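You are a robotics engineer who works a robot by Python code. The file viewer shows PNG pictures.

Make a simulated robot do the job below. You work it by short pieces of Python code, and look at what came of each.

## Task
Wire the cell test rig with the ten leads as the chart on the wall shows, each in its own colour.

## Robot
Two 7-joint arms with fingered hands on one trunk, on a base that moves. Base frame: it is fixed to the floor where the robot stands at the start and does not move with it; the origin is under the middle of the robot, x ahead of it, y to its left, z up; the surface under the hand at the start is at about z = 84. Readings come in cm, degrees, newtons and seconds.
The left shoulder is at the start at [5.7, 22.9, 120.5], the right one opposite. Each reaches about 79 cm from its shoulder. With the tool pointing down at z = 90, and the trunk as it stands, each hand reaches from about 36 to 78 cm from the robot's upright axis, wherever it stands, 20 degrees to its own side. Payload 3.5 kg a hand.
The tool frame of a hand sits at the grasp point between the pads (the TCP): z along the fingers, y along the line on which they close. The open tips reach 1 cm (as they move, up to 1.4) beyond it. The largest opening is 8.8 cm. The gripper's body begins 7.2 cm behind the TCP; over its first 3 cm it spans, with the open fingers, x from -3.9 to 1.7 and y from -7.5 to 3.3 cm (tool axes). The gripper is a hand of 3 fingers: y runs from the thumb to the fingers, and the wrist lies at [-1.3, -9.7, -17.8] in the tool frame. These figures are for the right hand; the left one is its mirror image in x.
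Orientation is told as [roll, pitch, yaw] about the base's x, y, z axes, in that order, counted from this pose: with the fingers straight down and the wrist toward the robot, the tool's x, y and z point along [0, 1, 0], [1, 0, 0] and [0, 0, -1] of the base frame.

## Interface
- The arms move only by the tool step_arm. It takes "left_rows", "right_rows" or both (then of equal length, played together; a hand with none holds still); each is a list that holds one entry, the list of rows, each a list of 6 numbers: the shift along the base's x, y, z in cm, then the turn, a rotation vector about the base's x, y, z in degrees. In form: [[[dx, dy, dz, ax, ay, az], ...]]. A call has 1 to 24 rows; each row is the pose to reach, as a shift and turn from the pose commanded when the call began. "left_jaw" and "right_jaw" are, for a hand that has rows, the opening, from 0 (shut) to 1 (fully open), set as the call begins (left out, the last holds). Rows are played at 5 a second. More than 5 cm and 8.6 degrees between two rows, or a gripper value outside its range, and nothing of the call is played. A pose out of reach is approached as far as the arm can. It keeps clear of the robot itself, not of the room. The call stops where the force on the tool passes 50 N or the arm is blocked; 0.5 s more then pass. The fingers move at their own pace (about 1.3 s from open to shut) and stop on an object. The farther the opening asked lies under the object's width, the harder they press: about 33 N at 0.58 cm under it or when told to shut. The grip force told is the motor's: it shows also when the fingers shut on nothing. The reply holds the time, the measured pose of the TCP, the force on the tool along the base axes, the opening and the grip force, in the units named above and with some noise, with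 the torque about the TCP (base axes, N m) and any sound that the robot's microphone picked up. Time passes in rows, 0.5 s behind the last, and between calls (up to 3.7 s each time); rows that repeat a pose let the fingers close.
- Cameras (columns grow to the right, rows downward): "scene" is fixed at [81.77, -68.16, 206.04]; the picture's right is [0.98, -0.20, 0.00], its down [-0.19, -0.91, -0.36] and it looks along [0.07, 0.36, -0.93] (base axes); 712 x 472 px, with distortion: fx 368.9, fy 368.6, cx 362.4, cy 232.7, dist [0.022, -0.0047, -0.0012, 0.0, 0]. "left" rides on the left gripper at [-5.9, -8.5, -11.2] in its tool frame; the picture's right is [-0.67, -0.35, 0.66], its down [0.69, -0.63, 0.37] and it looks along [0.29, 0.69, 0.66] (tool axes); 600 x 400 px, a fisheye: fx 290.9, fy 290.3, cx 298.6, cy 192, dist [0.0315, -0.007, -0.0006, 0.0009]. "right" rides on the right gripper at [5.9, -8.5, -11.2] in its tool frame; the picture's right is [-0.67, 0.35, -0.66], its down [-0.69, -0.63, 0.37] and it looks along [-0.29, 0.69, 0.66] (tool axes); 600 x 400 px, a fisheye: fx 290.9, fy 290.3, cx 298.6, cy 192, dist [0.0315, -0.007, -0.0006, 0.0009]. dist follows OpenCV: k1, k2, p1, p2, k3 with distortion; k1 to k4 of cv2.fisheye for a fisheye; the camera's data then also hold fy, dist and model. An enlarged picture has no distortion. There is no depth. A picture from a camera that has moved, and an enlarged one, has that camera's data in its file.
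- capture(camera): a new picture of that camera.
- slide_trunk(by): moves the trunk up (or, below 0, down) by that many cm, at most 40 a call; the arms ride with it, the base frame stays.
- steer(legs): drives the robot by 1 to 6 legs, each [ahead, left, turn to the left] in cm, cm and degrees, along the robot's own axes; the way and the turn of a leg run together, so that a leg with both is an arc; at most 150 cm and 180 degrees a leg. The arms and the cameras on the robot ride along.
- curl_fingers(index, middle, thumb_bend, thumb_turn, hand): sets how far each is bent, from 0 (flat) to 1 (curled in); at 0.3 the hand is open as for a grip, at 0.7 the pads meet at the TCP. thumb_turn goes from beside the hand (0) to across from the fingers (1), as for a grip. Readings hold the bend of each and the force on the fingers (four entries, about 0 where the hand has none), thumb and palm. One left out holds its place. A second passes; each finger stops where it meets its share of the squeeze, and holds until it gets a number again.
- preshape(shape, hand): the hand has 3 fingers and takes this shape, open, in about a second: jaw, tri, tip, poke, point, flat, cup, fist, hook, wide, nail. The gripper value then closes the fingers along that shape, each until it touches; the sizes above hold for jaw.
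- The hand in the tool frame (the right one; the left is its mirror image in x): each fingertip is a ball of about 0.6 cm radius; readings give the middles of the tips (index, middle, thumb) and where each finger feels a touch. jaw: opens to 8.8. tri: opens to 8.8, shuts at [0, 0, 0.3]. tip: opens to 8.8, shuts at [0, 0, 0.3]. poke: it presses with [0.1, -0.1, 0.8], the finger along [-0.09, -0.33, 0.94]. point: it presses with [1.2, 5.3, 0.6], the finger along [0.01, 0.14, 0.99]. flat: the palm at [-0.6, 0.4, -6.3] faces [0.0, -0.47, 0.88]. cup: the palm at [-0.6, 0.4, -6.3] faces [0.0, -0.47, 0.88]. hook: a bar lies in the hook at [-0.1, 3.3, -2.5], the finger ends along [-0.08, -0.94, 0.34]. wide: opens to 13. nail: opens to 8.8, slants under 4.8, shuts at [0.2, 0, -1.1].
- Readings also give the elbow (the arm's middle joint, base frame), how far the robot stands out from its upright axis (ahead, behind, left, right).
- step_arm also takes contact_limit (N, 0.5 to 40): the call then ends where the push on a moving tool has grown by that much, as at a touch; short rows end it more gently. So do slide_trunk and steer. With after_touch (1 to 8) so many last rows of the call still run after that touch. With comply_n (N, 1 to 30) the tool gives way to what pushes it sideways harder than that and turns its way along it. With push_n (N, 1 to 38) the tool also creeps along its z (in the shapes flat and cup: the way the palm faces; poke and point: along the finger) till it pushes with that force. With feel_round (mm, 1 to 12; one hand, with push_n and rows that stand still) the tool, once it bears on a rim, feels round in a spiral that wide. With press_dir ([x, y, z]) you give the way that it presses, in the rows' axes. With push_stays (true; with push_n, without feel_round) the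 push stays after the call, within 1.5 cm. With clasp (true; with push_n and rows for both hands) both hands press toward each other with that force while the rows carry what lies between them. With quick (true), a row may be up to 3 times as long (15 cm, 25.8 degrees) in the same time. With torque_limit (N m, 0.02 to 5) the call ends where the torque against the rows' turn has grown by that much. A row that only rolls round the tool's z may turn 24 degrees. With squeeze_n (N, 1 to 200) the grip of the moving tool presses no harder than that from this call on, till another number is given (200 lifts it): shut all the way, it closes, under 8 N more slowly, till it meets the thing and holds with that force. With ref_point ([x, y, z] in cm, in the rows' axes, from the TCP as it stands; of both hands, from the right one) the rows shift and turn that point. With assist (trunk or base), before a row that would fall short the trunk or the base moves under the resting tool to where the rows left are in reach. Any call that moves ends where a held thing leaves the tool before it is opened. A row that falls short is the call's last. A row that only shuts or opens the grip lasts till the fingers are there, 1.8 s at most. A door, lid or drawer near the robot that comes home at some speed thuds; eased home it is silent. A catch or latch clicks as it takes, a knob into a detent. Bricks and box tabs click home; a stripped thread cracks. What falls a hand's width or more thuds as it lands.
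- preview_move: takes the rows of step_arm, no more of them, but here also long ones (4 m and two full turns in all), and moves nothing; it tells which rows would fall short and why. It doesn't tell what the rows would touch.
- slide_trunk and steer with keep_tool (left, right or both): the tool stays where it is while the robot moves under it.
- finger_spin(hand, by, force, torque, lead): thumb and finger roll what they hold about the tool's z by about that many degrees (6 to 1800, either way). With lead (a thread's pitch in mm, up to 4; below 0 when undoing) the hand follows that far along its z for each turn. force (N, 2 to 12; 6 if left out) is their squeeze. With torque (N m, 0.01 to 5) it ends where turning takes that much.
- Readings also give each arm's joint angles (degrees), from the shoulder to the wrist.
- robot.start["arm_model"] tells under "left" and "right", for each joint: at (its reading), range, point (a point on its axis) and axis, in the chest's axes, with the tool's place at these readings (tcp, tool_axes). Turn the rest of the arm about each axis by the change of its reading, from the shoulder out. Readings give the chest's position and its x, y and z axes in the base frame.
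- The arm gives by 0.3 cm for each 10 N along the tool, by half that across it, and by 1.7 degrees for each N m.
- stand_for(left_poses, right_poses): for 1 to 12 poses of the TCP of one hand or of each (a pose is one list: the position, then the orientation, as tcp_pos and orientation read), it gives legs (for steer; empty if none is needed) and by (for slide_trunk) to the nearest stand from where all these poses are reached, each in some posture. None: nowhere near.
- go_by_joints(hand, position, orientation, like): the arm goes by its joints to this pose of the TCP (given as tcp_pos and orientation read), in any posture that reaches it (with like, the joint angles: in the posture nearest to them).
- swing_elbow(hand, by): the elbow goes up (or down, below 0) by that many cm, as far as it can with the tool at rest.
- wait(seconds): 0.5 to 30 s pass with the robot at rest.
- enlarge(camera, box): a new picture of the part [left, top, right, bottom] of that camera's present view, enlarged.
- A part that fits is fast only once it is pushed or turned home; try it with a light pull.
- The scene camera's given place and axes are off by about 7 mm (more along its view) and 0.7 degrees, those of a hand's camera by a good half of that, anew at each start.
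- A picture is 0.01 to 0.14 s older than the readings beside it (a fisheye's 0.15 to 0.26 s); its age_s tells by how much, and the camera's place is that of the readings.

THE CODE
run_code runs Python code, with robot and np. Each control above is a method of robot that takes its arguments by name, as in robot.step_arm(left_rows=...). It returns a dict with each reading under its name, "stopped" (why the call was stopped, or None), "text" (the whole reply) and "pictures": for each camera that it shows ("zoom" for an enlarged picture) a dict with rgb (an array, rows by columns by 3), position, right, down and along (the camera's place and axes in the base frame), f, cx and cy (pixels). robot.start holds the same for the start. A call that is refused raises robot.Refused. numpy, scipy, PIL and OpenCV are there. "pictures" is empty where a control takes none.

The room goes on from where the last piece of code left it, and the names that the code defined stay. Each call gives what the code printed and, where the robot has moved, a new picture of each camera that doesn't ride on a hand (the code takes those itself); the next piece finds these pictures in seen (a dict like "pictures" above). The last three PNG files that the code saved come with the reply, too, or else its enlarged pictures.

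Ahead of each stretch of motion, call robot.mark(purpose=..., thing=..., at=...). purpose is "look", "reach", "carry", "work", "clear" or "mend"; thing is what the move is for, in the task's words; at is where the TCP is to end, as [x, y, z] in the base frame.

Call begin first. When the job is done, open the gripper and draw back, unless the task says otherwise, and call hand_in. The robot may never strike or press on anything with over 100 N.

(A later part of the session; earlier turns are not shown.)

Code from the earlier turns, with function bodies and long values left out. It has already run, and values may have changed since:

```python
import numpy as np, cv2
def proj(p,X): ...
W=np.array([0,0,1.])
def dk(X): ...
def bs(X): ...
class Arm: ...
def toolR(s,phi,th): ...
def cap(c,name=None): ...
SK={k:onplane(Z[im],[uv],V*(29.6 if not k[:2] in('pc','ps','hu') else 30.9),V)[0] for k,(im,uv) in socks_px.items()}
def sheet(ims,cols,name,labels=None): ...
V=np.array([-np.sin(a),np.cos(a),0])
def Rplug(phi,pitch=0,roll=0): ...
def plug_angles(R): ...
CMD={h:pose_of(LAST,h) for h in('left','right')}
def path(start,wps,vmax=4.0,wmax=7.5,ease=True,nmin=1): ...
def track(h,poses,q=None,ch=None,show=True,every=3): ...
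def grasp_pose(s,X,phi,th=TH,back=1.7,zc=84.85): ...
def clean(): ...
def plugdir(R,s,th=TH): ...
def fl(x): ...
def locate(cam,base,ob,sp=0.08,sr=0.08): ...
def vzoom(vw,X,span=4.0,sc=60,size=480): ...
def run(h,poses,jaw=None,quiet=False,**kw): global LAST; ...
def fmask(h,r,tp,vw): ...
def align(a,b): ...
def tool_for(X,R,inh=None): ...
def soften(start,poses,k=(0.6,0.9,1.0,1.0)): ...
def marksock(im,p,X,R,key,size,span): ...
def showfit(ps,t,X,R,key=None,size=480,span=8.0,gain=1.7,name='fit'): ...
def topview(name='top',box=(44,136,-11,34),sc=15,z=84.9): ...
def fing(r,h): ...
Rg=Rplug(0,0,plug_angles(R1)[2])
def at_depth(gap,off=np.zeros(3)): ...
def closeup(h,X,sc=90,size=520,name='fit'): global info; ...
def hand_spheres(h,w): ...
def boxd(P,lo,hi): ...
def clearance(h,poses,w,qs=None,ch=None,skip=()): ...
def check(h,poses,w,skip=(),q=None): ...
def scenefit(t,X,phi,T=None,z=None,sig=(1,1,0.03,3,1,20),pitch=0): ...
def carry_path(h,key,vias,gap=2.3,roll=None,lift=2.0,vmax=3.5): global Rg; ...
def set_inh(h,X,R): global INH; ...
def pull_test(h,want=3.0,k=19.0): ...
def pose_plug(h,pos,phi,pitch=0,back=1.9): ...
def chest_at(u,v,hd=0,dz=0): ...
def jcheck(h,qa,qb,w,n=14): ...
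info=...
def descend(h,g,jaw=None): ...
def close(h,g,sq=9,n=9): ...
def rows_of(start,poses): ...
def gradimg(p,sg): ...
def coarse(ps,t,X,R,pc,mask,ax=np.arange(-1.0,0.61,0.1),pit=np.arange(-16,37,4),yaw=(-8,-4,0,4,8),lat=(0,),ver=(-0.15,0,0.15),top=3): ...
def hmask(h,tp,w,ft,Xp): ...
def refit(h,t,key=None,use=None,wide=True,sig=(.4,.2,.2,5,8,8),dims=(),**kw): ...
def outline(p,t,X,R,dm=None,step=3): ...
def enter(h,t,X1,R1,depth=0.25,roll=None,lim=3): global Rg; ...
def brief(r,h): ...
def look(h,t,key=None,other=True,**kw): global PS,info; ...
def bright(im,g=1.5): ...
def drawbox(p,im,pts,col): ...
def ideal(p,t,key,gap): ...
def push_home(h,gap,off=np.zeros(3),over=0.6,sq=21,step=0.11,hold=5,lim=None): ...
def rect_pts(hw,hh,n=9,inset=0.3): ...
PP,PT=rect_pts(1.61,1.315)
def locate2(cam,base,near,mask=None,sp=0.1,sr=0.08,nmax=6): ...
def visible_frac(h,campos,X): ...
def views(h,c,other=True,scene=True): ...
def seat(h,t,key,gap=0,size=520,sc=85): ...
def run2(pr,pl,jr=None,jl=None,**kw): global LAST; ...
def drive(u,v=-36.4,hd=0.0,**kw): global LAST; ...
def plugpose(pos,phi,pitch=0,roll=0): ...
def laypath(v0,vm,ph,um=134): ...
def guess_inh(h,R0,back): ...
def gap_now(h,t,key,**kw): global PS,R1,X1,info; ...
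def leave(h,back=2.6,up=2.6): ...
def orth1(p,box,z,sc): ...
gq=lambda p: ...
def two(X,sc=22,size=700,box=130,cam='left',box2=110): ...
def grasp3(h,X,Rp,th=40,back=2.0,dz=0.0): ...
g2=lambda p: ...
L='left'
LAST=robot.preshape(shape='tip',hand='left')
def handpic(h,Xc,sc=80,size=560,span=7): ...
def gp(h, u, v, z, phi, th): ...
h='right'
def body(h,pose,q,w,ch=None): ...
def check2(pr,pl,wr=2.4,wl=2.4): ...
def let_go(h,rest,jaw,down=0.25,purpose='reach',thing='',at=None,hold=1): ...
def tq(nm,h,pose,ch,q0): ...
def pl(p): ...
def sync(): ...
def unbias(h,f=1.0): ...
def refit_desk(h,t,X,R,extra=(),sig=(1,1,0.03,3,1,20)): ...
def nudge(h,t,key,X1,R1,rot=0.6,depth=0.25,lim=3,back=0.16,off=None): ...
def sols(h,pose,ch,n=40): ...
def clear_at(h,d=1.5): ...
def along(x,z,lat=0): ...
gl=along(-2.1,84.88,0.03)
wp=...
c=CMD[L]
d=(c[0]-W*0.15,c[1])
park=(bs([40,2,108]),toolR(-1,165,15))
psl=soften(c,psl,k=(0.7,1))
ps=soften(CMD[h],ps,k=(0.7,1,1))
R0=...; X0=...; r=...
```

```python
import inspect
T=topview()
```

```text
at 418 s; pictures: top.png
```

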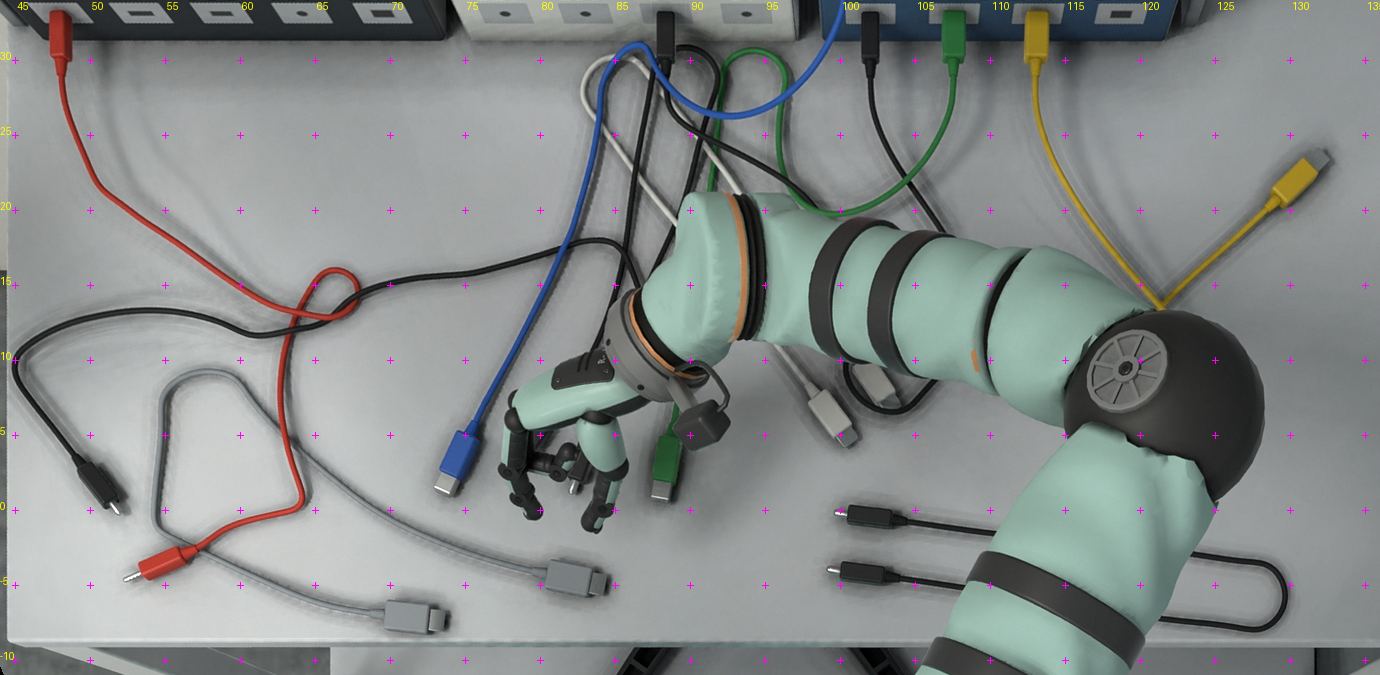

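```python
h='right'; t='lan'; key='hub_3'
X0,R0,p1=scenefit(t,bs([74.0,2.3,0]),155.5)
phi0=plug_angles(R0)[0]; print(phi0)
g=grasp_pose(1,X0,phi0,th=44,back=2.1,zc=84.95)
ps=path(CMD[h],[(g[0]+W*4.5+ (CMD[h][0]-g[0])*np.array([0.2,0.2,0]),g[1]),(g[0]+W*2.0,g[1],1.5)])
ps=soften(CMD[h],ps,k=(0.7,1,1))
print(check(h,ps,2.35)); print(check(h,ps+[g],2.35))
showfit([p1],t,X0,R0,None)
```

```text
scene fit [73.99  2.27 84.83] [155.4  -0.    0.6] 0.83
155.4307736989533
  check 7 rows {'dev': (14.18, 'wrist', 6), 'desk': (2.82, 'tip2', 5), 'wall': (27.78, 'wrist', 6), 'plugs': (12.61, 'wrist:ps_5', 5), 'arm': (34.79, 'imcp', 3)} | ik ok True [  83.   36. -103.   79.  -27.   45.  124.] | every row is in reach
True
  check 8 rows {'dev': (14.18, 'wrist', 7), 'desk': (0.82, 'tip2', 7), 'wall': (27.78, 'wrist', 7), 'plugs': (11.51, 'wrist:ps_5', 7), 'arm': (34.79, 'imcp', 3)} | ik ok True [  81.   34. -103.   76.  -27.   45.  122.] | every row is in reach
True
at 418 s; pictures: scene, fit.png
```

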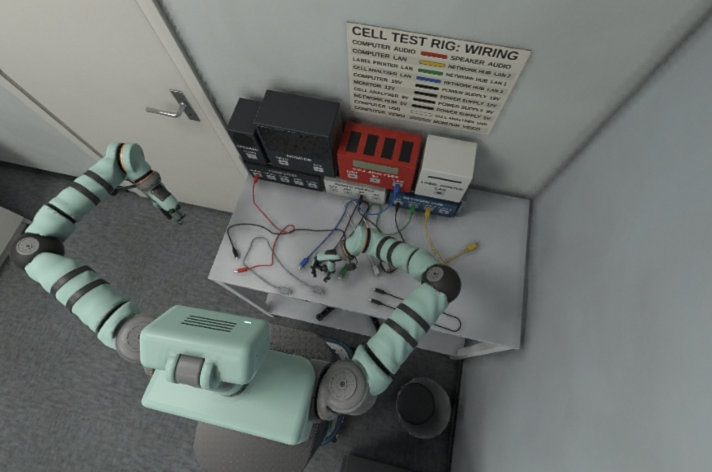

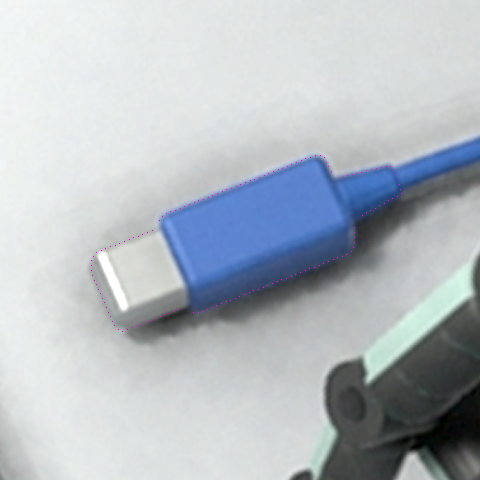

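```python
robot.mark(purpose='reach',thing='blue lead, free plug',at=fl(g[0]))
r=run(h,ps,jaw=2.35)
print(unbias(h,0.0))
handpic(h,X0-R0[:,0]*1.5)
```

```text
t 419.4 right tcp [74.92  4.41 87.1 ] ang [155.7   4.3   0.6] F [-0.5 -0.5 -1.4] w 2.25 gf 0.0 q [83, 36, -103, 80, -28, 45, 126] {}
[-0.03  0.05 -0.05]
at 419 s; pictures: scene, fit.png
```

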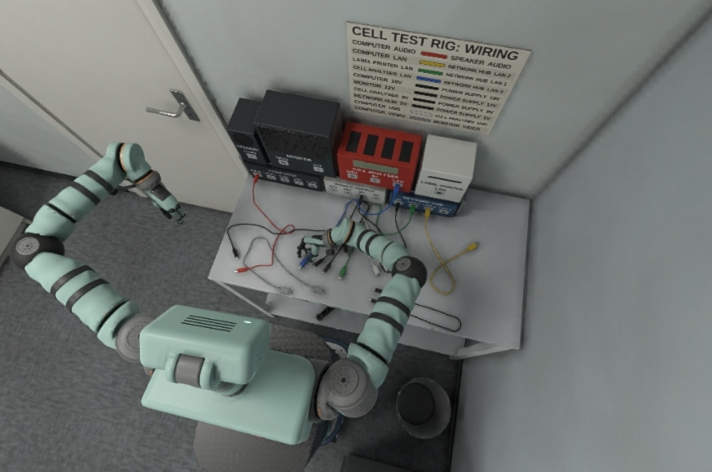

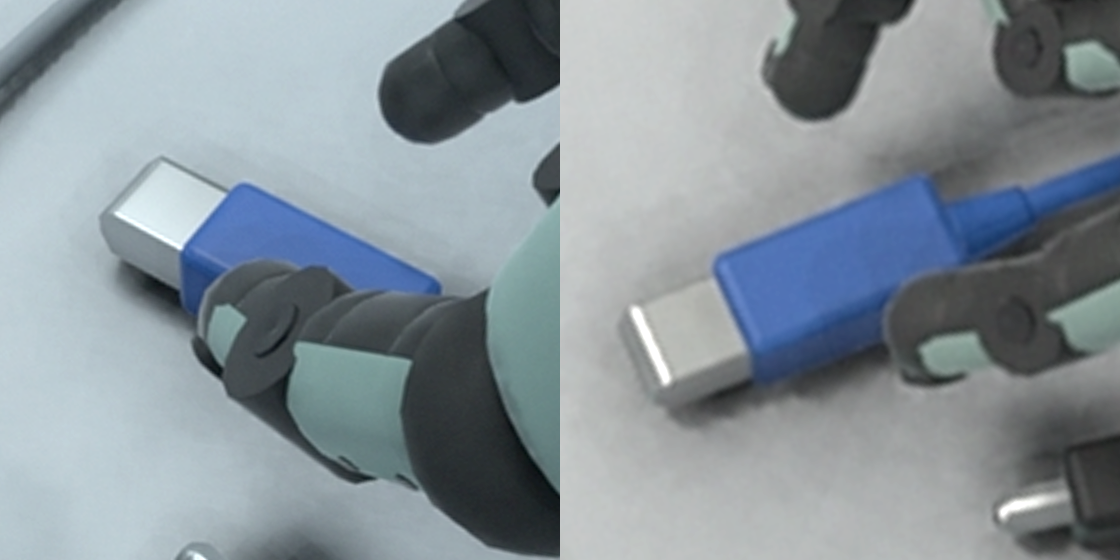

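```python
unbias(h,0.7)
c=CMD[h]
r=run(h,[(g[0]+W*1.2,g[1]),(g[0]+W*0.5,g[1]),(g[0]+W*0.15,g[1]),g])
r=close(h,g,sq=10,n=7)
ft=np.array(r[h+'_fingertips']); print('tipdist',np.linalg.norm(ft[0]-ft[2]))
INH=guess_inh(h,R0,2.1)
handpic(h,X0-R0[:,0]*1.5)
```

```text
t 420.4 right tcp [74.97  4.42 85.31] ang [155.7   4.3   0.6] F [-0.3 -0.1  0.5] w 2.25 gf 0.0 q [81, 35, -103, 77, -29, 45, 124] {}
t 422.6 right tcp [74.97  4.42 85.33] ang [155.6   4.3   0.6] F [0.4 0.3 0.6] w 1.2 gf 9.7 q [81, 35, -103, 78, -28, 45, 124] {}
   tips [[0.09, 0.89, 0.28], [-0.66, -0.2, -4.74], [0.02, -1.23, 0.19]] ff [8.5, 0.0, 0.0, 0.0, 8.4, 0.0] touch [[0.11, 0.61, 0.24], None, [-0.03, -0.92, 0.22]] bend [0.66, 1.0, 0.63, 1.0]
tipdist 2.1230638238168913
at 423 s; pictures: scene, fit.png
```

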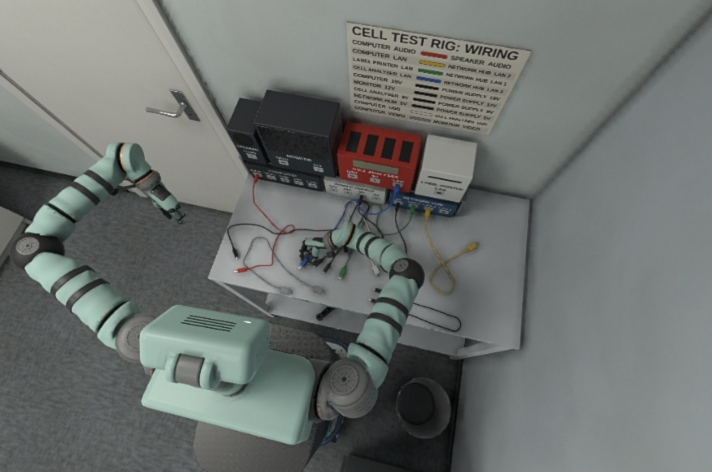

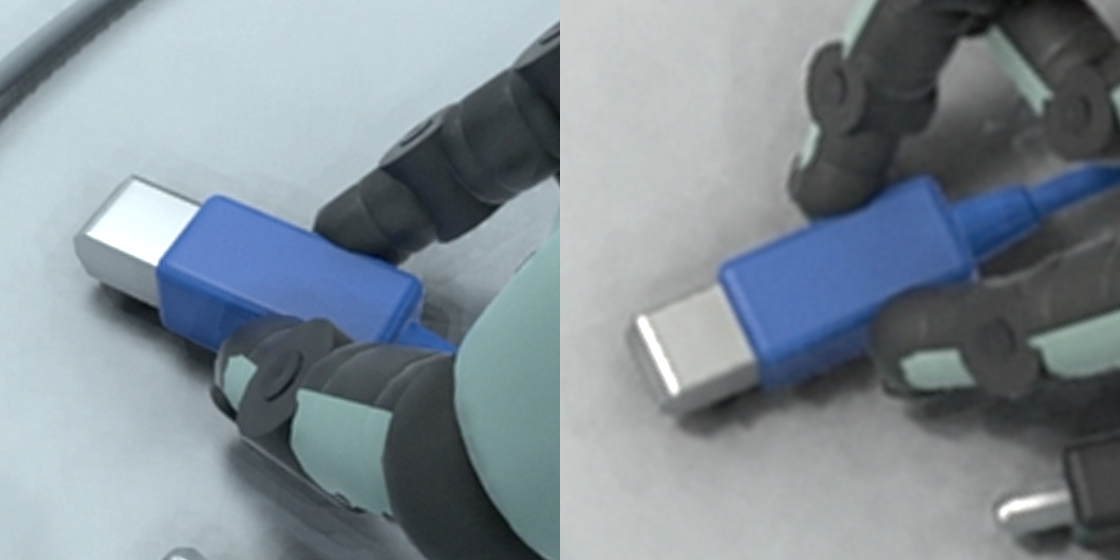

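```python
def carry2(h,key,vias,gap=2.7,roll=0,lift=2.0,vmax=3.8,end=True):
    global Rg
    tp=CMD[h]; 
    ps=[tp,(tp[0]+W*0.1,tp[1]),(tp[0]+W*0.5,tp[1])]
    wp=[(tp[0]+W*lift,tp[1],1)]+[tool_for(bs(v[0]),Rplug(*v[1:])) for v in vias]
    if end:
        Rg=Rplug(0,0,roll); wp+=[tool_for(SK[key]-V*gap,Rg)+(2,)]
    return soften(tp,ps+path(ps[-1],wp,vmax=vmax,ease=False))
vias=[((78,2,95),170,3),((90,-1,107),210,12),((106,-4,112),258,20),((121,0,111),305,18),((123,12,100),348,6),((119,24,90),360,0)]
ps=carry2(h,key,vias,gap=2.7)
print(len(ps)); tr=track(h,ps)
print(clearance(h,ps,1.2,[x[0] for x in tr]))
```

```text
40
0 True [  80.   35. -102.   76.  -28.   45.  122.] elb [108.  -2. 113.] wr [89. 12. 97.]
3 True [  83.   36. -103.   79.  -28.   45.  124.] elb [109.  -2. 115.] wr [89. 12. 99.]
6 True [  92.   39. -101.   74.  -37.   80.  111.] elb [108.  -1. 120.] wr [ 90.  17. 108.]
9 True [  98.   39. -100.   71.  -54.  115.   91.] elb [108.  -1. 123.] wr [ 90.  19. 114.]
12 True [ 104.   40. -106.   75.  -75.  143.   63.] elb [107.  -2. 127.] wr [ 89.  18. 116.]
15 True [ 119.   41. -124.   90.  -88.  154.   34.] elb [106.  -4. 133.] wr [ 89.  14. 118.]
18 True [ 130.   42. -136.  105.  -98.  146.   23.] elb [105.  -6. 138.] wr [ 90.   8. 118.]
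21 True [ 135.   52. -143.  121. -115.  134.   19.] elb [110.  -9. 140.] wr [ 96.   2. 118.]
24 True [ 134.   69. -144.  135. -152.  140.    4.] elb [118. -13. 138.] wr [101.  -3. 118.]
25 False [ 133.   74. -144.  137. -161.  140.   -2.] elb [120. -14. 137.] wr [102.  -4. 117.]
26 False [ 131.   75. -144.  135. -161.  132.   -3.] elb [121. -14. 136.] wr [103.  -3. 117.]
27 False [ 129.   76. -144.  132. -161.  123.   -5.] elb [121. -14. 136.] wr [104.  -2. 116.]
28 False [ 126.   77. -144.  129. -161.  112.   -6.] elb [122. -14. 135.] wr [106.  -1. 114.]
29 False [ 123.   78. -144.  125. -161.  101.   -8.] elb [122. -15. 134.] wr [108.  -0. 113.]
30 False [ 120.   78. -144.  121. -161.   91.   -8.] elb [123. -14. 133.] wr [110.   1. 112.]
31 False [ 115.   72. -144.  115. -161.   84.   -4.] elb [121. -11. 132.] wr [110.   3. 109.]
32 False [ 111.   66. -144.  109. -161.   78.    0.] elb [119.  -9. 130.] wr [110.   5. 106.]
33 False [ 106.   60. -144.  102. -161.   73.    4.] elb [117.  -6. 128.] wr [109.   7. 104.]
36 True [  94.   54. -132.   83. -158.   67.   -6.] elb [116.  -5. 123.] wr [109.  12. 100.]
39 True [  92.   54. -127.   81. -159.   67.   -9.] elb [116.  -5. 121.] wr [109.  13. 100.]
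{'dev': (4.16, 'itip', 38), 'desk': (0.82, 'tip2', 0), 'wall': (17.76, 'itip', 38), 'plugs': (1.96, 'tip2:hub_2', 39), 'arm': (33.9, 'imcp', 5)}
at 423 s; pictures: none, as the robot has not moved
```

```python
for vias in ([((78,2,95),170,3),((91,-1,106),212,10),((107,-2,109),255,15),((122,5,108),290,14),((128,14,103),322,8),((123,22,94),350,3)],
             [((78,2,95),170,3),((92,-2,104),215,8),((108,-2,106),258,10),((122,6,105),292,8),((127,15,101),325,5),((122,23,93),352,2)]):
    ps=carry2(h,key,vias,gap=2.7)
    print(len(ps)); tr=track(h,ps,every=4)
    print(check(h,ps,1.2))
```

```text
37
0 True [  80.   35. -102.   76.  -28.   45.  122.] elb [108.  -2. 113.] wr [89. 12. 97.]
4 True [  86.   37. -102.   78.  -30.   55.  120.] elb [108.  -1. 117.] wr [ 89.  14. 102.]
8 True [  95.   39. -100.   72.  -48.  101.   99.] elb [108.  -1. 122.] wr [ 90.  19. 112.]
12 True [ 103.   41. -105.   75.  -73.  139.   64.] elb [108.  -2. 126.] wr [ 90.  18. 116.]
16 True [ 119.   43. -127.   91.  -92.  149.   28.] elb [107.  -4. 133.] wr [ 91.  14. 117.]
20 True [ 127.   50. -141.  105. -113.  135.   12.] elb [110.  -7. 137.] wr [ 98.   9. 116.]
24 True [ 124.   65. -143.  110. -142.  121.   -1.] elb [117. -10. 135.] wr [106.   7. 115.]
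28 True [ 110.   72. -135.  106. -159.   98.   -8.] elb [121. -11. 130.] wr [110.   7. 110.]
32 True [  96.   59. -131.   89. -160.   72.   -6.] elb [118.  -6. 124.] wr [110.  11. 102.]
36 True [  91.   55. -126.   81. -160.   68.  -10.] elb [117.  -5. 121.] wr [109.  13. 100.]
  check 37 rows {'dev': (4.16, 'itip', 35), 'desk': (0.82, 'tip2', 0), 'wall': (17.76, 'itip', 35), 'plugs': (1.96, 'tip2:hub_2', 36), 'arm': (33.87, 'imcp', 5)} | ik ok True [  91.   55. -126.   81. -160.   68.  -10.] | every row is in reach
True
36
0 True [  80.   35. -102.   76.  -28.   45.  122.] elb [108.  -2. 113.] wr [89. 12. 97.]
4 True [  86.   37. -102.   78.  -30.   56.  120.] elb [108.  -1. 117.] wr [ 89.  14. 102.]
8 True [  95.   40. -100.   73.  -48.  100.   98.] elb [108.  -1. 122.] wr [ 90.  18. 111.]
12 True [ 101.   42. -105.   79.  -72.  133.   66.] elb [109.  -2. 125.] wr [ 90.  17. 114.]
16 True [ 115.   46. -123.   93.  -93.  142.   32.] elb [109.  -4. 131.] wr [ 92.  13. 115.]
20 True [ 123.   54. -138.  105. -115.  131.   11.] elb [112.  -7. 135.] wr [ 99.   9. 115.]
24 True [ 120.   66. -141.  108. -141.  115.   -3.] elb [118. -10. 134.] wr [106.   7. 114.]
28 True [ 106.   70. -133.  104. -159.   93.   -9.] elb [121. -10. 129.] wr [110.   7. 108.]
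32 True [  93.   57. -127.   84. -160.   70.   -9.] elb [117.  -5. 122.] wr [109.  12. 101.]
35 True [  91.   55. -125.   81. -160.   68.  -10.] elb [117.  -5. 121.] wr [109.  13. 100.]
  check 36 rows {'dev': (4.16, 'itip', 34), 'desk': (0.82, 'tip2', 0), 'wall': (17.76, 'itip', 34), 'plugs': (1.96, 'tip2:hub_2', 35), 'arm': (33.86, 'imcp', 5)} | ik ok True [  91.   55. -125.   81. -160.   68.  -10.] | every row is in reach
True
at 423 s; pictures: scene
```

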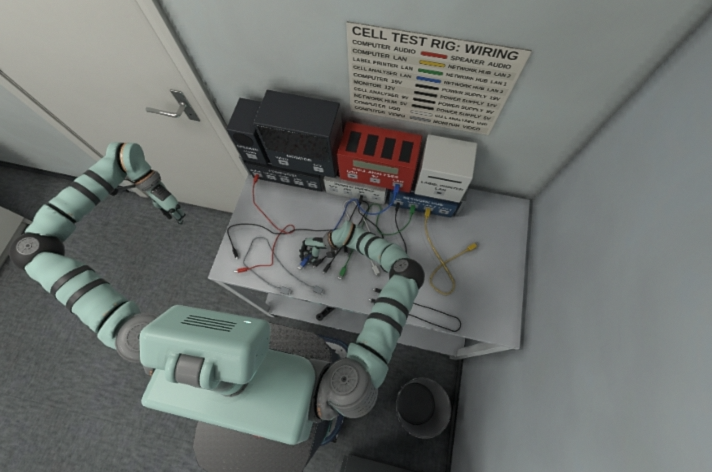

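```python
vias=[((78,2,95),170,3),((91,-1,106),212,10),((107,-2,109),255,15),((122,5,108),290,14),((128,14,103),322,8),((123,22,94),350,3)]
PSX=carry2(h,key,vias,gap=2.7)
robot.mark(purpose='carry',thing='blue lead to NETWORK HUB LAN 3',at=fl(PSX[-1][0]))
r=run(h,PSX[:20]); fing(r,h)
T=topview()
```

```text
t 427.1 right tcp [111.04  -0.02 108.52] ang [-91.5  18.6  -0.2] F [ 0.6 -0.6  0.1] w 1.2 gf 10.5 q [126, 48, -137, 104, -108, 141, 16] {}
   tips [[0.05, 1.01, 0.28], [-0.74, -0.01, -4.94], [0.11, -1.16, 0.22]] ff [8.7, 0.0, 0.1, 0.1, 8.7, 0.0] touch [[0.09, 0.68, 0.27], None, [0.1, -0.74, 0.15]] bend [0.66, 1.0, 0.63, 1.0]
at 427 s; pictures: scene, top.png
```

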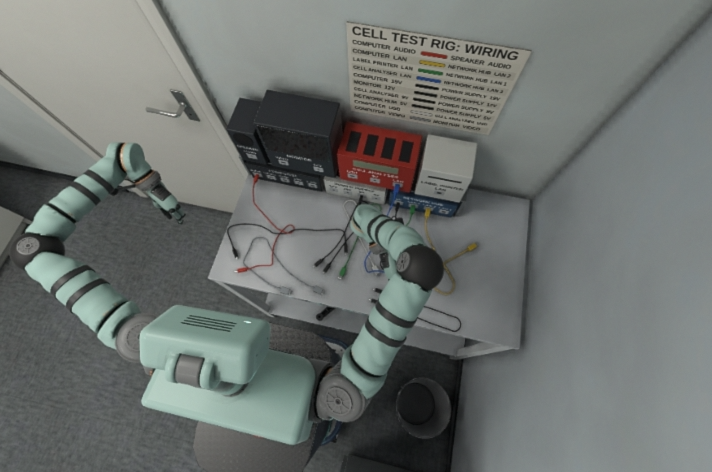

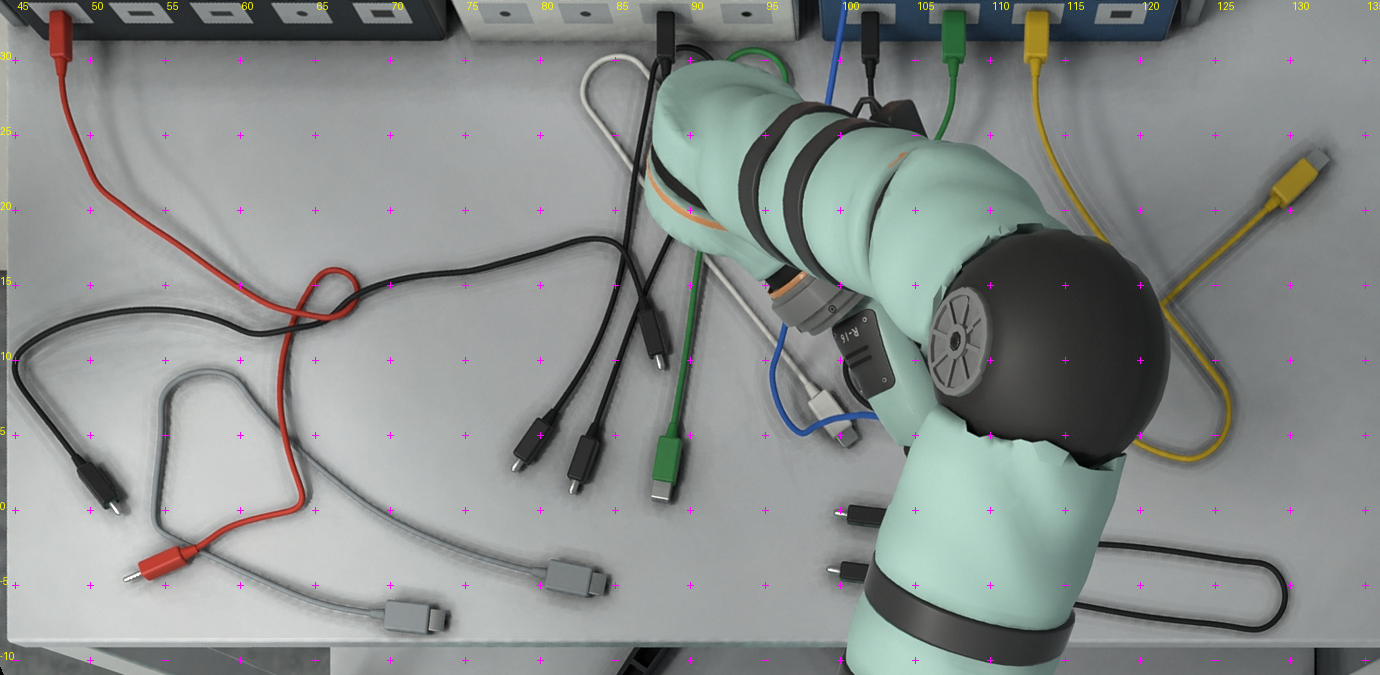

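```python
print([ (i,dk(p[0]).round(0).tolist()) for i,p in enumerate(PSX)][20:])
r=run(h,PSX[20:28]); fing(r,h)
T=topview(box=(80,140,-11,34),sc=18)
a=cap(h); from PIL import Image
Image.fromarray(a['rgb']).resize((900,600)).save('hand.png'); clean()
```

```text
[(20, [114.0, 1.0, 108.0]), (21, [118.0, 3.0, 108.0]), (22, [120.0, 4.0, 108.0]), (23, [122.0, 6.0, 107.0]), (24, [124.0, 7.0, 106.0]), (25, [126.0, 9.0, 105.0]), (26, [127.0, 11.0, 103.0]), (27, [127.0, 13.0, 102.0]), (28, [126.0, 15.0, 100.0]), (29, [125.0, 17.0, 97.0]), (30, [123.0, 19.0, 95.0]), (31, [122.0, 21.0, 93.0]), (32, [120.0, 24.0, 91.0]), (33, [119.0, 25.0, 89.0]), (34, [119.0, 26.0, 89.0]), (35, [118.0, 26.0, 88.0]), (36, [118.0, 26.0, 88.0])]
t 429.4 right tcp [126.34  13.1  102.11] ang [-33.8  11.5  -0.1] F [0.1 0.4 0.1] w 1.14 gf 9.7 q [121, 70, -146, 109, -151, 98, -2] {}
   tips [[0.06, 0.86, 0.27], [-0.74, -0.01, -4.94], [0.0, -1.33, 0.21]] ff [8.1, 0.1, 0.0, 0.1, 8.3, 0.0] touch [[0.16, 0.61, 0.31], None, [-0.01, -0.92, 0.16]] bend [0.67, 1.0, 0.63, 1.0]
at 429 s; pictures: scene, top.png, hand.png
```

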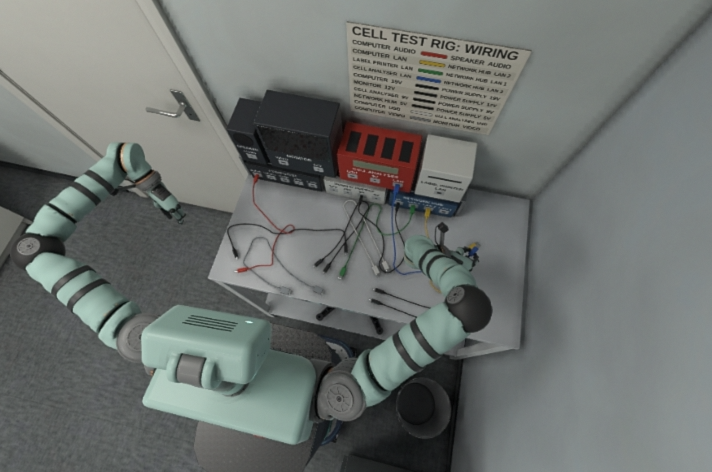

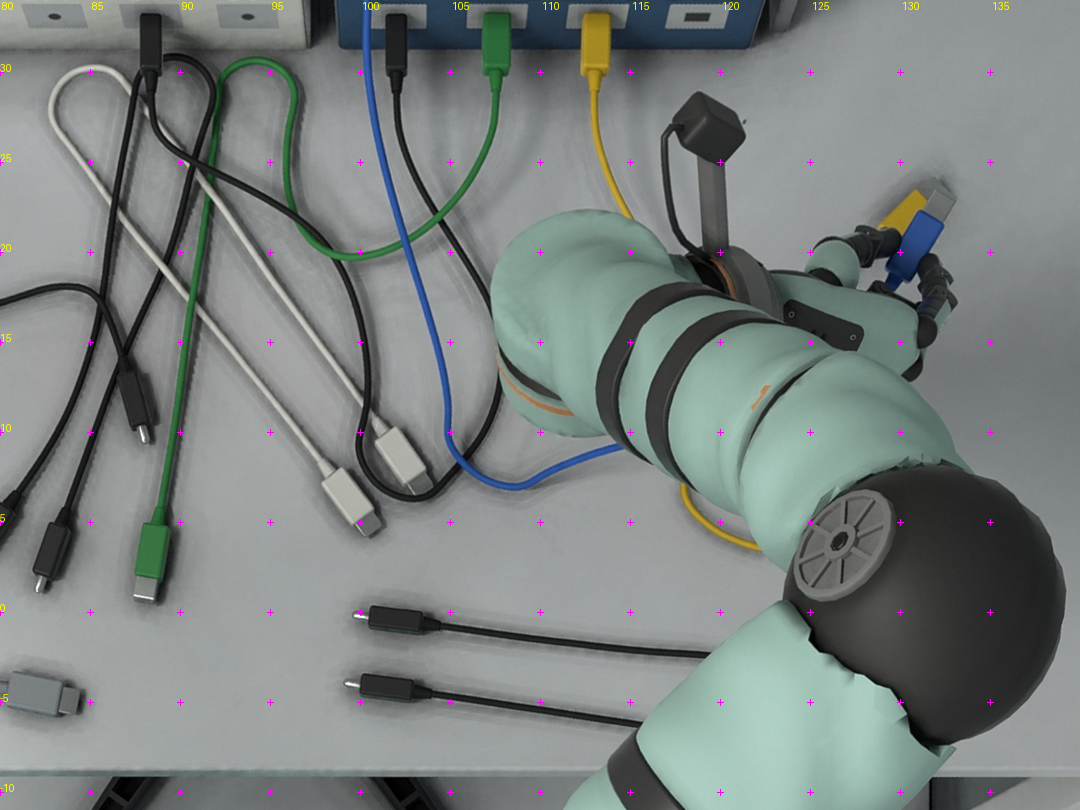

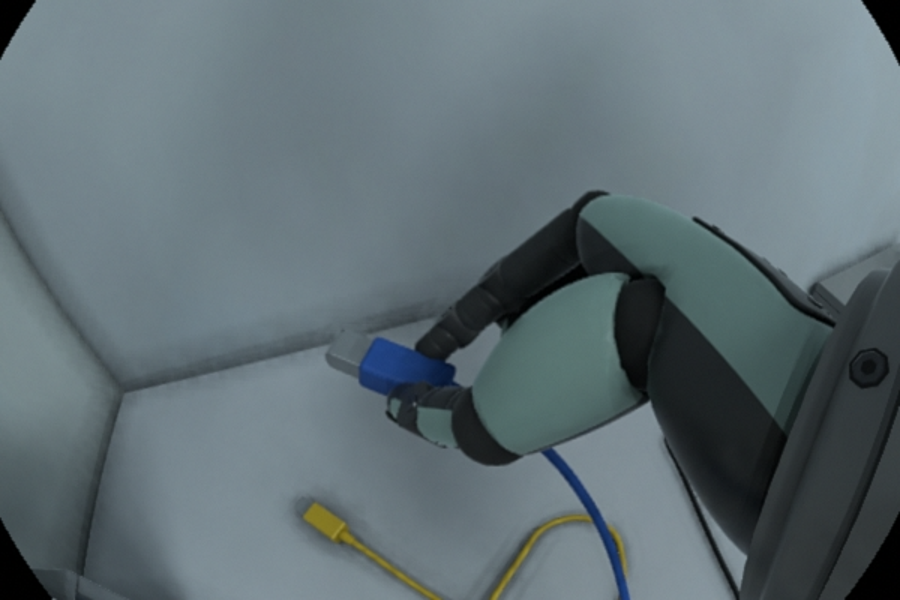

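```python
Rg=Rplug(0,0,0)
wp=[tool_for(bs(v[0]),Rplug(*v[1:])) for v in [((134,19,105),335,8),((130,22,100),348,5),((121,25.5,91.5),358,1)]]+[tool_for(SK[key]-V*2.7,Rg)+(2,)]
ps=soften(CMD[h],path(CMD[h],wp,vmax=3.0,ease=False))
if check(h,ps,1.2):
    r=run(h,ps); fing(r,h)
    X1,R1=look(h,t,key,other=False)
    T=topview(box=(80,140,-11,34),sc=18)
```

```text
check 15 rows {'dev': (4.16, 'itip', 13), 'desk': (4.05, 'tip2', 13), 'wall': (14.51, 'idip', 2), 'plugs': (1.96, 'tip2:hub_2', 14), 'arm': (56.53, 'elbow', 13)} | ik ok True [  91.   55. -126.   81. -160.   68.  -10.] | every row is in reach
t 432.6 right tcp [118.44  26.56  88.54] ang [ 0.1  4.3 -0. ] F [-0.   0.3 -0.2] w 1.13 gf 9.9 q [92, 57, -125, 83, -161, 69, -10] {}
   tips [[0.06, 0.86, 0.27], [-0.74, -0.01, -4.94], [0.0, -1.33, 0.21]] ff [8.4, 0.1, 0.0, 0.0, 8.5, 0.0] touch [[0.08, 0.63, 0.25], None, [-0.04, -0.93, 0.19]] bend [0.67, 1.0, 0.63, 1.0]
  cams {'right': (35, 0.6, np.float64(0.49))}
  cand 0.53 [ 0.23 -2.69 -0.32] [-1.4  5.2 -1. ] q 0.48 pinch [-2.1   0.23  0.54] 
  cand 0.51 [ 0.31 -2.66 -0.47] [-5.  -2.2 -2.7] q 0.44 pinch [-2.2   0.16  0.43] 
  cand 0.47 [ 0.24 -2.68 -0.34] [-2.   4.1 -1.1] q 0.48 pinch [-2.11  0.22  0.52]
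at 433 s; pictures: scene, fit.png, top.png
```

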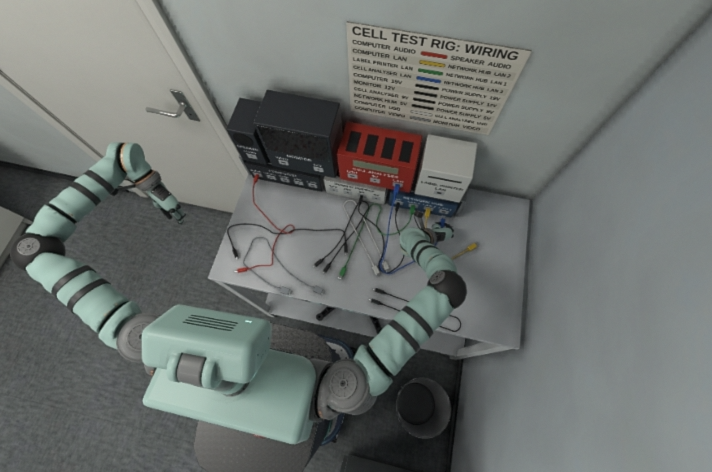

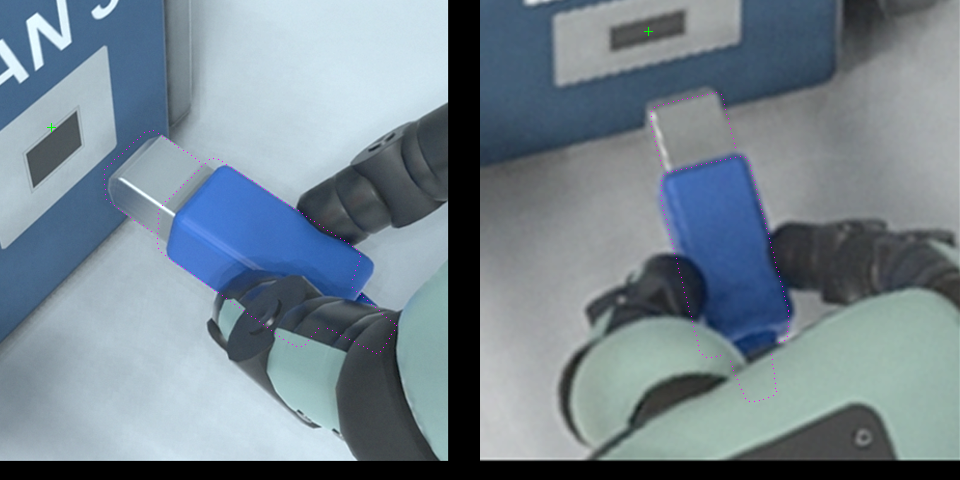

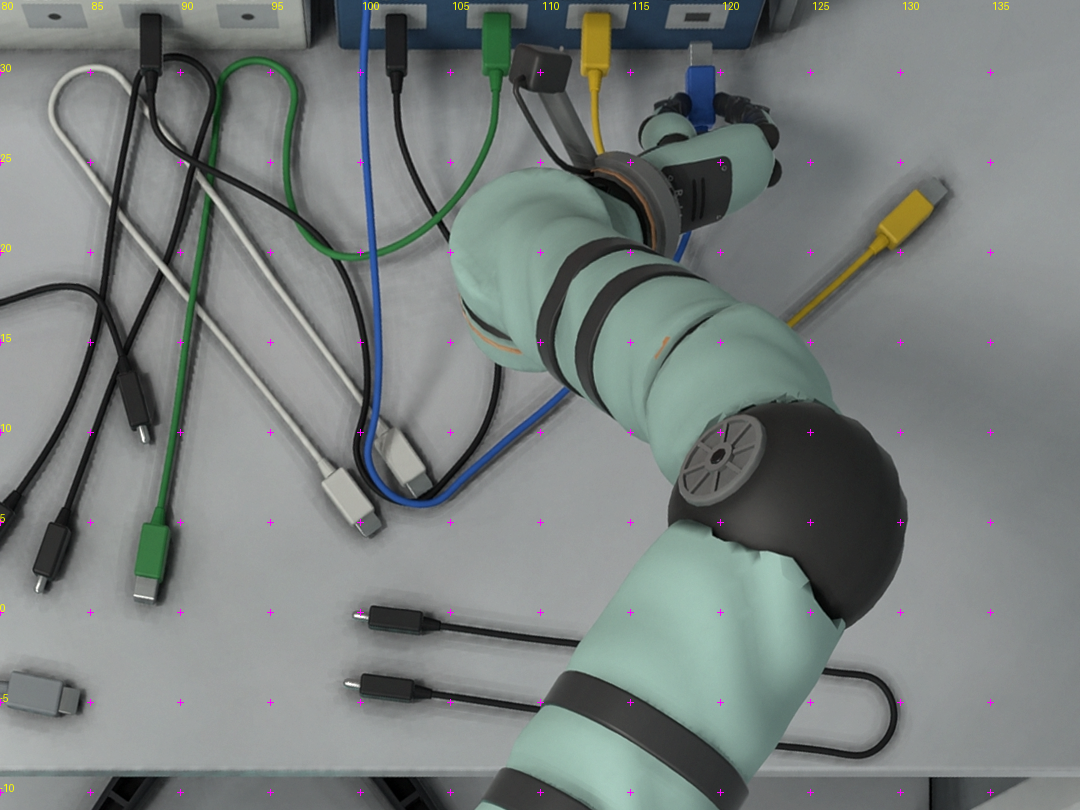

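```python
print(info['right']['x'])
a=cap(h); Image.fromarray(a['rgb']).resize((1200,800)).save('hand.png'); clean()
```

```text
[-0.03  0.05  0.48 -0.01 -0.01  0.  ]
at 433 s; pictures: hand.png
```

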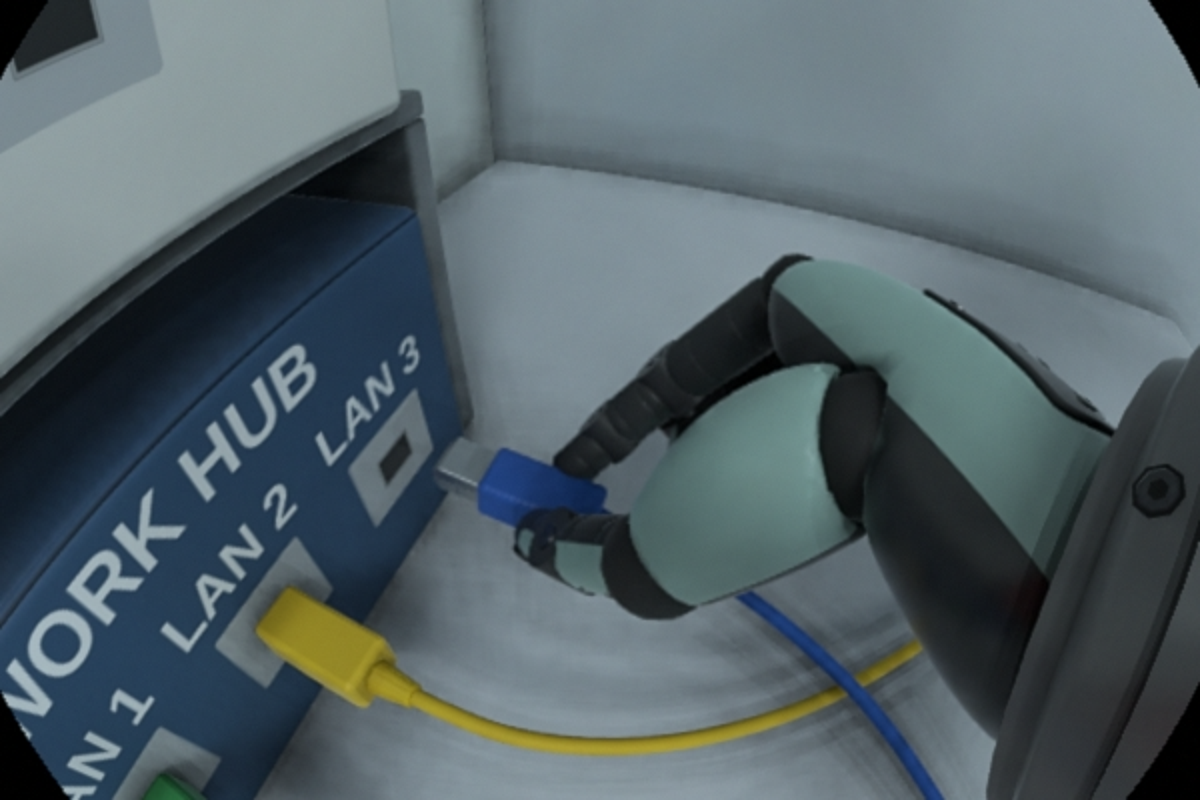

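```python
def plate_ov(vw,keys,size=400,sc=80):
    ims=[]
    for k in keys:
        q=vzoom(vw,SK[k],span=4.5,sc=sc,size=size); im=np.clip(q['rgb'].astype(float)*1.6,0,255).astype(np.uint8).copy()
        for p_ in proj(q,SK[k]+V*0.035+PP): cv2.circle(im,(int(round(p_[0])),int(round(p_[1]))),1,(255,0,255),-1)
        c=proj(q,SK[k])[0]; cv2.drawMarker(im,(int(round(c[0])),int(round(c[1]))),(0,255,0),cv2.MARKER_CROSS,10,1); ims.append(im)
    return ims
b=cap(h); v0=locate(h,b,[])
ims=plate_ov(v0,['hub_3','hub_2'])+plate_ov(info[h],['hub_3','hub_2'])
sheet(ims,2,'fit'); clean()
```

```text
at 433 s; pictures: fit.png
```

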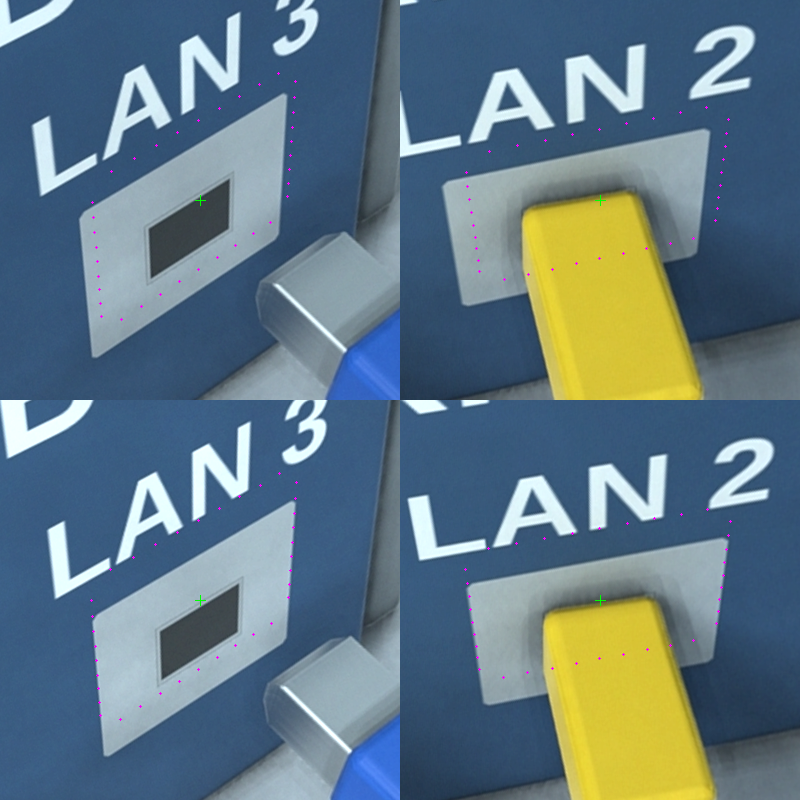

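```python
src=inspect.getsource(locate2)
src=src.replace("""    for k,p in pics: smooth(p)
    for rd in(0.3,0.2,0.1,0.05):""","""    for k,p in pics: smooth(p)
    # coarse: brightness inside minus outside of each plate, over shifts of the camera
    if pics:
        from scipy.ndimage import map_coordinates
        cen=PP.mean(0); nrm=np.cross(PT,V); nrm*=np.sign(((PP-cen)*nrm).sum(1))[:,None]; nrm/=np.linalg.norm(nrm,axis=1)[:,None]
        G=[(k,fx(p,mk(x)),cv2.GaussianBlur(p['rgb'].astype(np.float32).mean(2),(0,0),1.5)) for k,p in pics]; best=None; rg=np.arange(-0.5,0.51,0.1)
        sh=np.array([[a,b_,c_] for a in rg for b_ in rg for c_ in rg[2:-2]]); sc_=np.zeros(len(sh)); shb=bs(sh)
        for k,q,gi in G:
            X=SK[k]+V*0.035+PP; w=np.ones(len(X))
            if mask is not None:
                uv=proj(q,X); w=w*mask(q,np.c_[np.zeros((len(uv),4)),uv,np.zeros((len(uv),2))])
            val=[]
            for s_ in(-0.07,0.07):
                uv=proj(q,((X+nrm*s_)[None]-shb[:,None]).reshape(-1,3)); val.append(map_coordinates(gi,[uv[:,1],uv[:,0]],order=1,mode='nearest').reshape(len(sh),-1))
            d=np.clip((val[0]-val[1])/12,-1,1); sg=np.sign((d*w).sum(1)[np.argmax(np.abs((d*w).sum(1)))]); sc_+=(sg*d*w).sum(1)
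        sc_-=(sh**2).sum(1)*sc_.max()*0.35; x[:3]=R@shb[np.argmax(sc_)]
    for rd in(0.15,0.1,0.05):""")
locate2_old=locate2
import linecache
def define(src,name):
    fn='<def_%s>'%name; linecache.cache[fn]=(len(src),None,src.splitlines(True),fn); exec(compile(src,fn,'exec'),globals())
define(src,'locate2')
c=SK[key]-V*3; ft=np.array(LAST[h+'_fingertips']); mk=hmask(h,CMD[h],LAST[h+'_gripper_width'],ft,c+V*3)
vw=locate2(h,b,c,mk); print(vw['n'],vw['res'],vw['x'],dk(vw['pos']-v0['pos']))
sheet(plate_ov(vw,['hub_3','hub_2']),2,'pl')
X1,R1=look(h,t,key,other=False)
```

```text
83 0.7685185185185185 [-0.04 -0.35  0.12  0.03 -0.03  0.03] [0.29 0.15 0.18]
  cams {'right': (83, 0.8, np.float64(0.37))}
  cand 0.61 [ 0.14 -2.93  0.35] [ 1.6 10.1 -3.5] q 0.73 pinch [-1.9   0.25  0.03] 
  cand 0.57 [ 0.13 -2.94  0.37] [ 1.7 10.3 -3. ] q 0.73 pinch [-1.9   0.25  0.01] 
  cand 0.57 [ 0.13 -2.94  0.36] [ 1.6 10.2 -3.2] q 0.74 pinch [-1.9   0.25  0.02]
at 433 s; pictures: pl.png, fit.png
```

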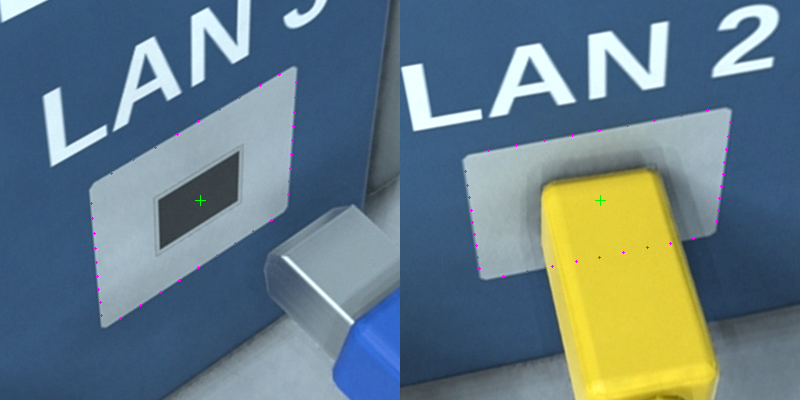

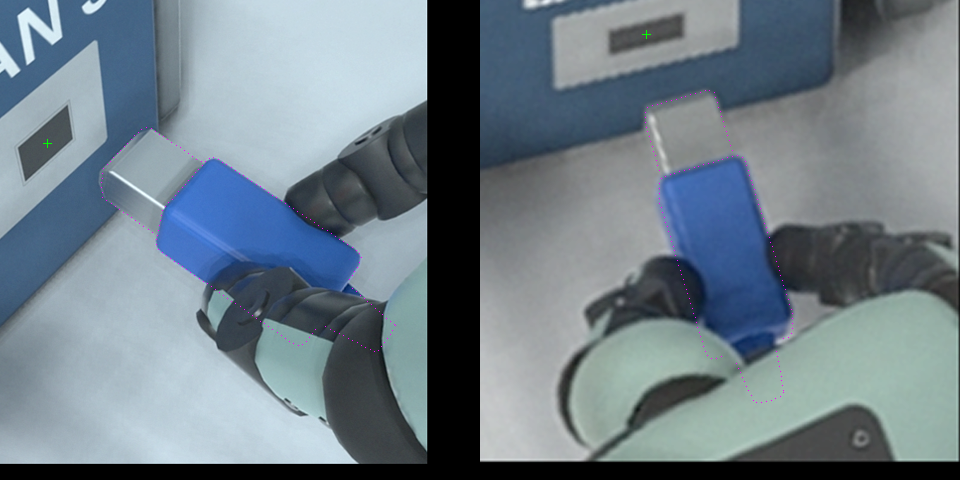

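```python
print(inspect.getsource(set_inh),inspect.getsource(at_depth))
set_inh(h,X1,R1); Rg=Rplug(0,0,0)
pp=at_depth(0.0); print(check(h,[at_depth(1.8),at_depth(1.0),pp],1.2), plugdir(pp[1],1))
```

```text
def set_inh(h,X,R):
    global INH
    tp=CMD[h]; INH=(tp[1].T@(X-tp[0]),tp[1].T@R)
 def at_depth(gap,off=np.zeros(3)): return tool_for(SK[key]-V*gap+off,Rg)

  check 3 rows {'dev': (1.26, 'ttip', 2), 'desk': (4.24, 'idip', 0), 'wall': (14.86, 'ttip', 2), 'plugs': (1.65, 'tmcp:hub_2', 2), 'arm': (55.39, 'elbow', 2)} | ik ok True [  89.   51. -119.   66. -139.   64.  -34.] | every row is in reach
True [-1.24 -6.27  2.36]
at 433 s; pictures: scene
```

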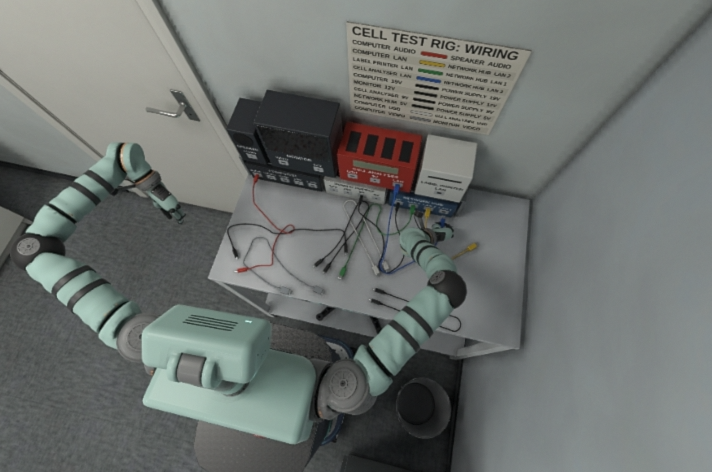

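```python
r=enter(h,t,X1,R1)
gp_=gap_now(h,t,key); print(gp_); clear_at(h)
```

```text
t 435.4 right tcp [118.25  28.25  88.66] ang [-1.2 -6.1  2.8] F [ 0.4 -2.1 -0.6] w 1.13 gf 10.3 q [92, 54, -122, 72, -140, 64, -30] {}
  !! stopped/off stopped in row 12 (right hand): the force on the tool changed by as much as was asked; the commanded pose now lies on the row's line, as far along as the tool got 0.26 0.5
   tips [[0.06, 0.86, 0.27], [-0.74, -0.01, -4.94], [0.24, -1.34, 0.22]] ff [8.9, 0.0, 0.0, 0.0, 8.6, 0.1] touch [[0.08, 0.58, 0.35], None, [0.1, -0.86, 0.22]] bend [0.67, 1.0, 0.63, 1.0]
  cams {'right': (56, 0.9, np.float64(0.25))}
  cand 0.62 [ 0.08 -1.2   0.  ] [-4.4  2.2  1.4] q 0.77 pinch [-1.7   0.25  0.38] 
  cand 0.55 [ 0.07 -1.21  0.02] [-4.3  2.5  1.5] q 0.79 pinch [-1.69  0.24  0.37] 
  tip offset [0.17 0.06 0.08]
1.2096897062158691
  clear [('ttip', np.float64(0.86)), ('itip', np.float64(0.88)), ('cam', np.float64(0.97)), ('idip', np.float64(1.28))] (1.88, 'tmcp:hub_2', 0)
at 435 s; pictures: scene, fit.png
```

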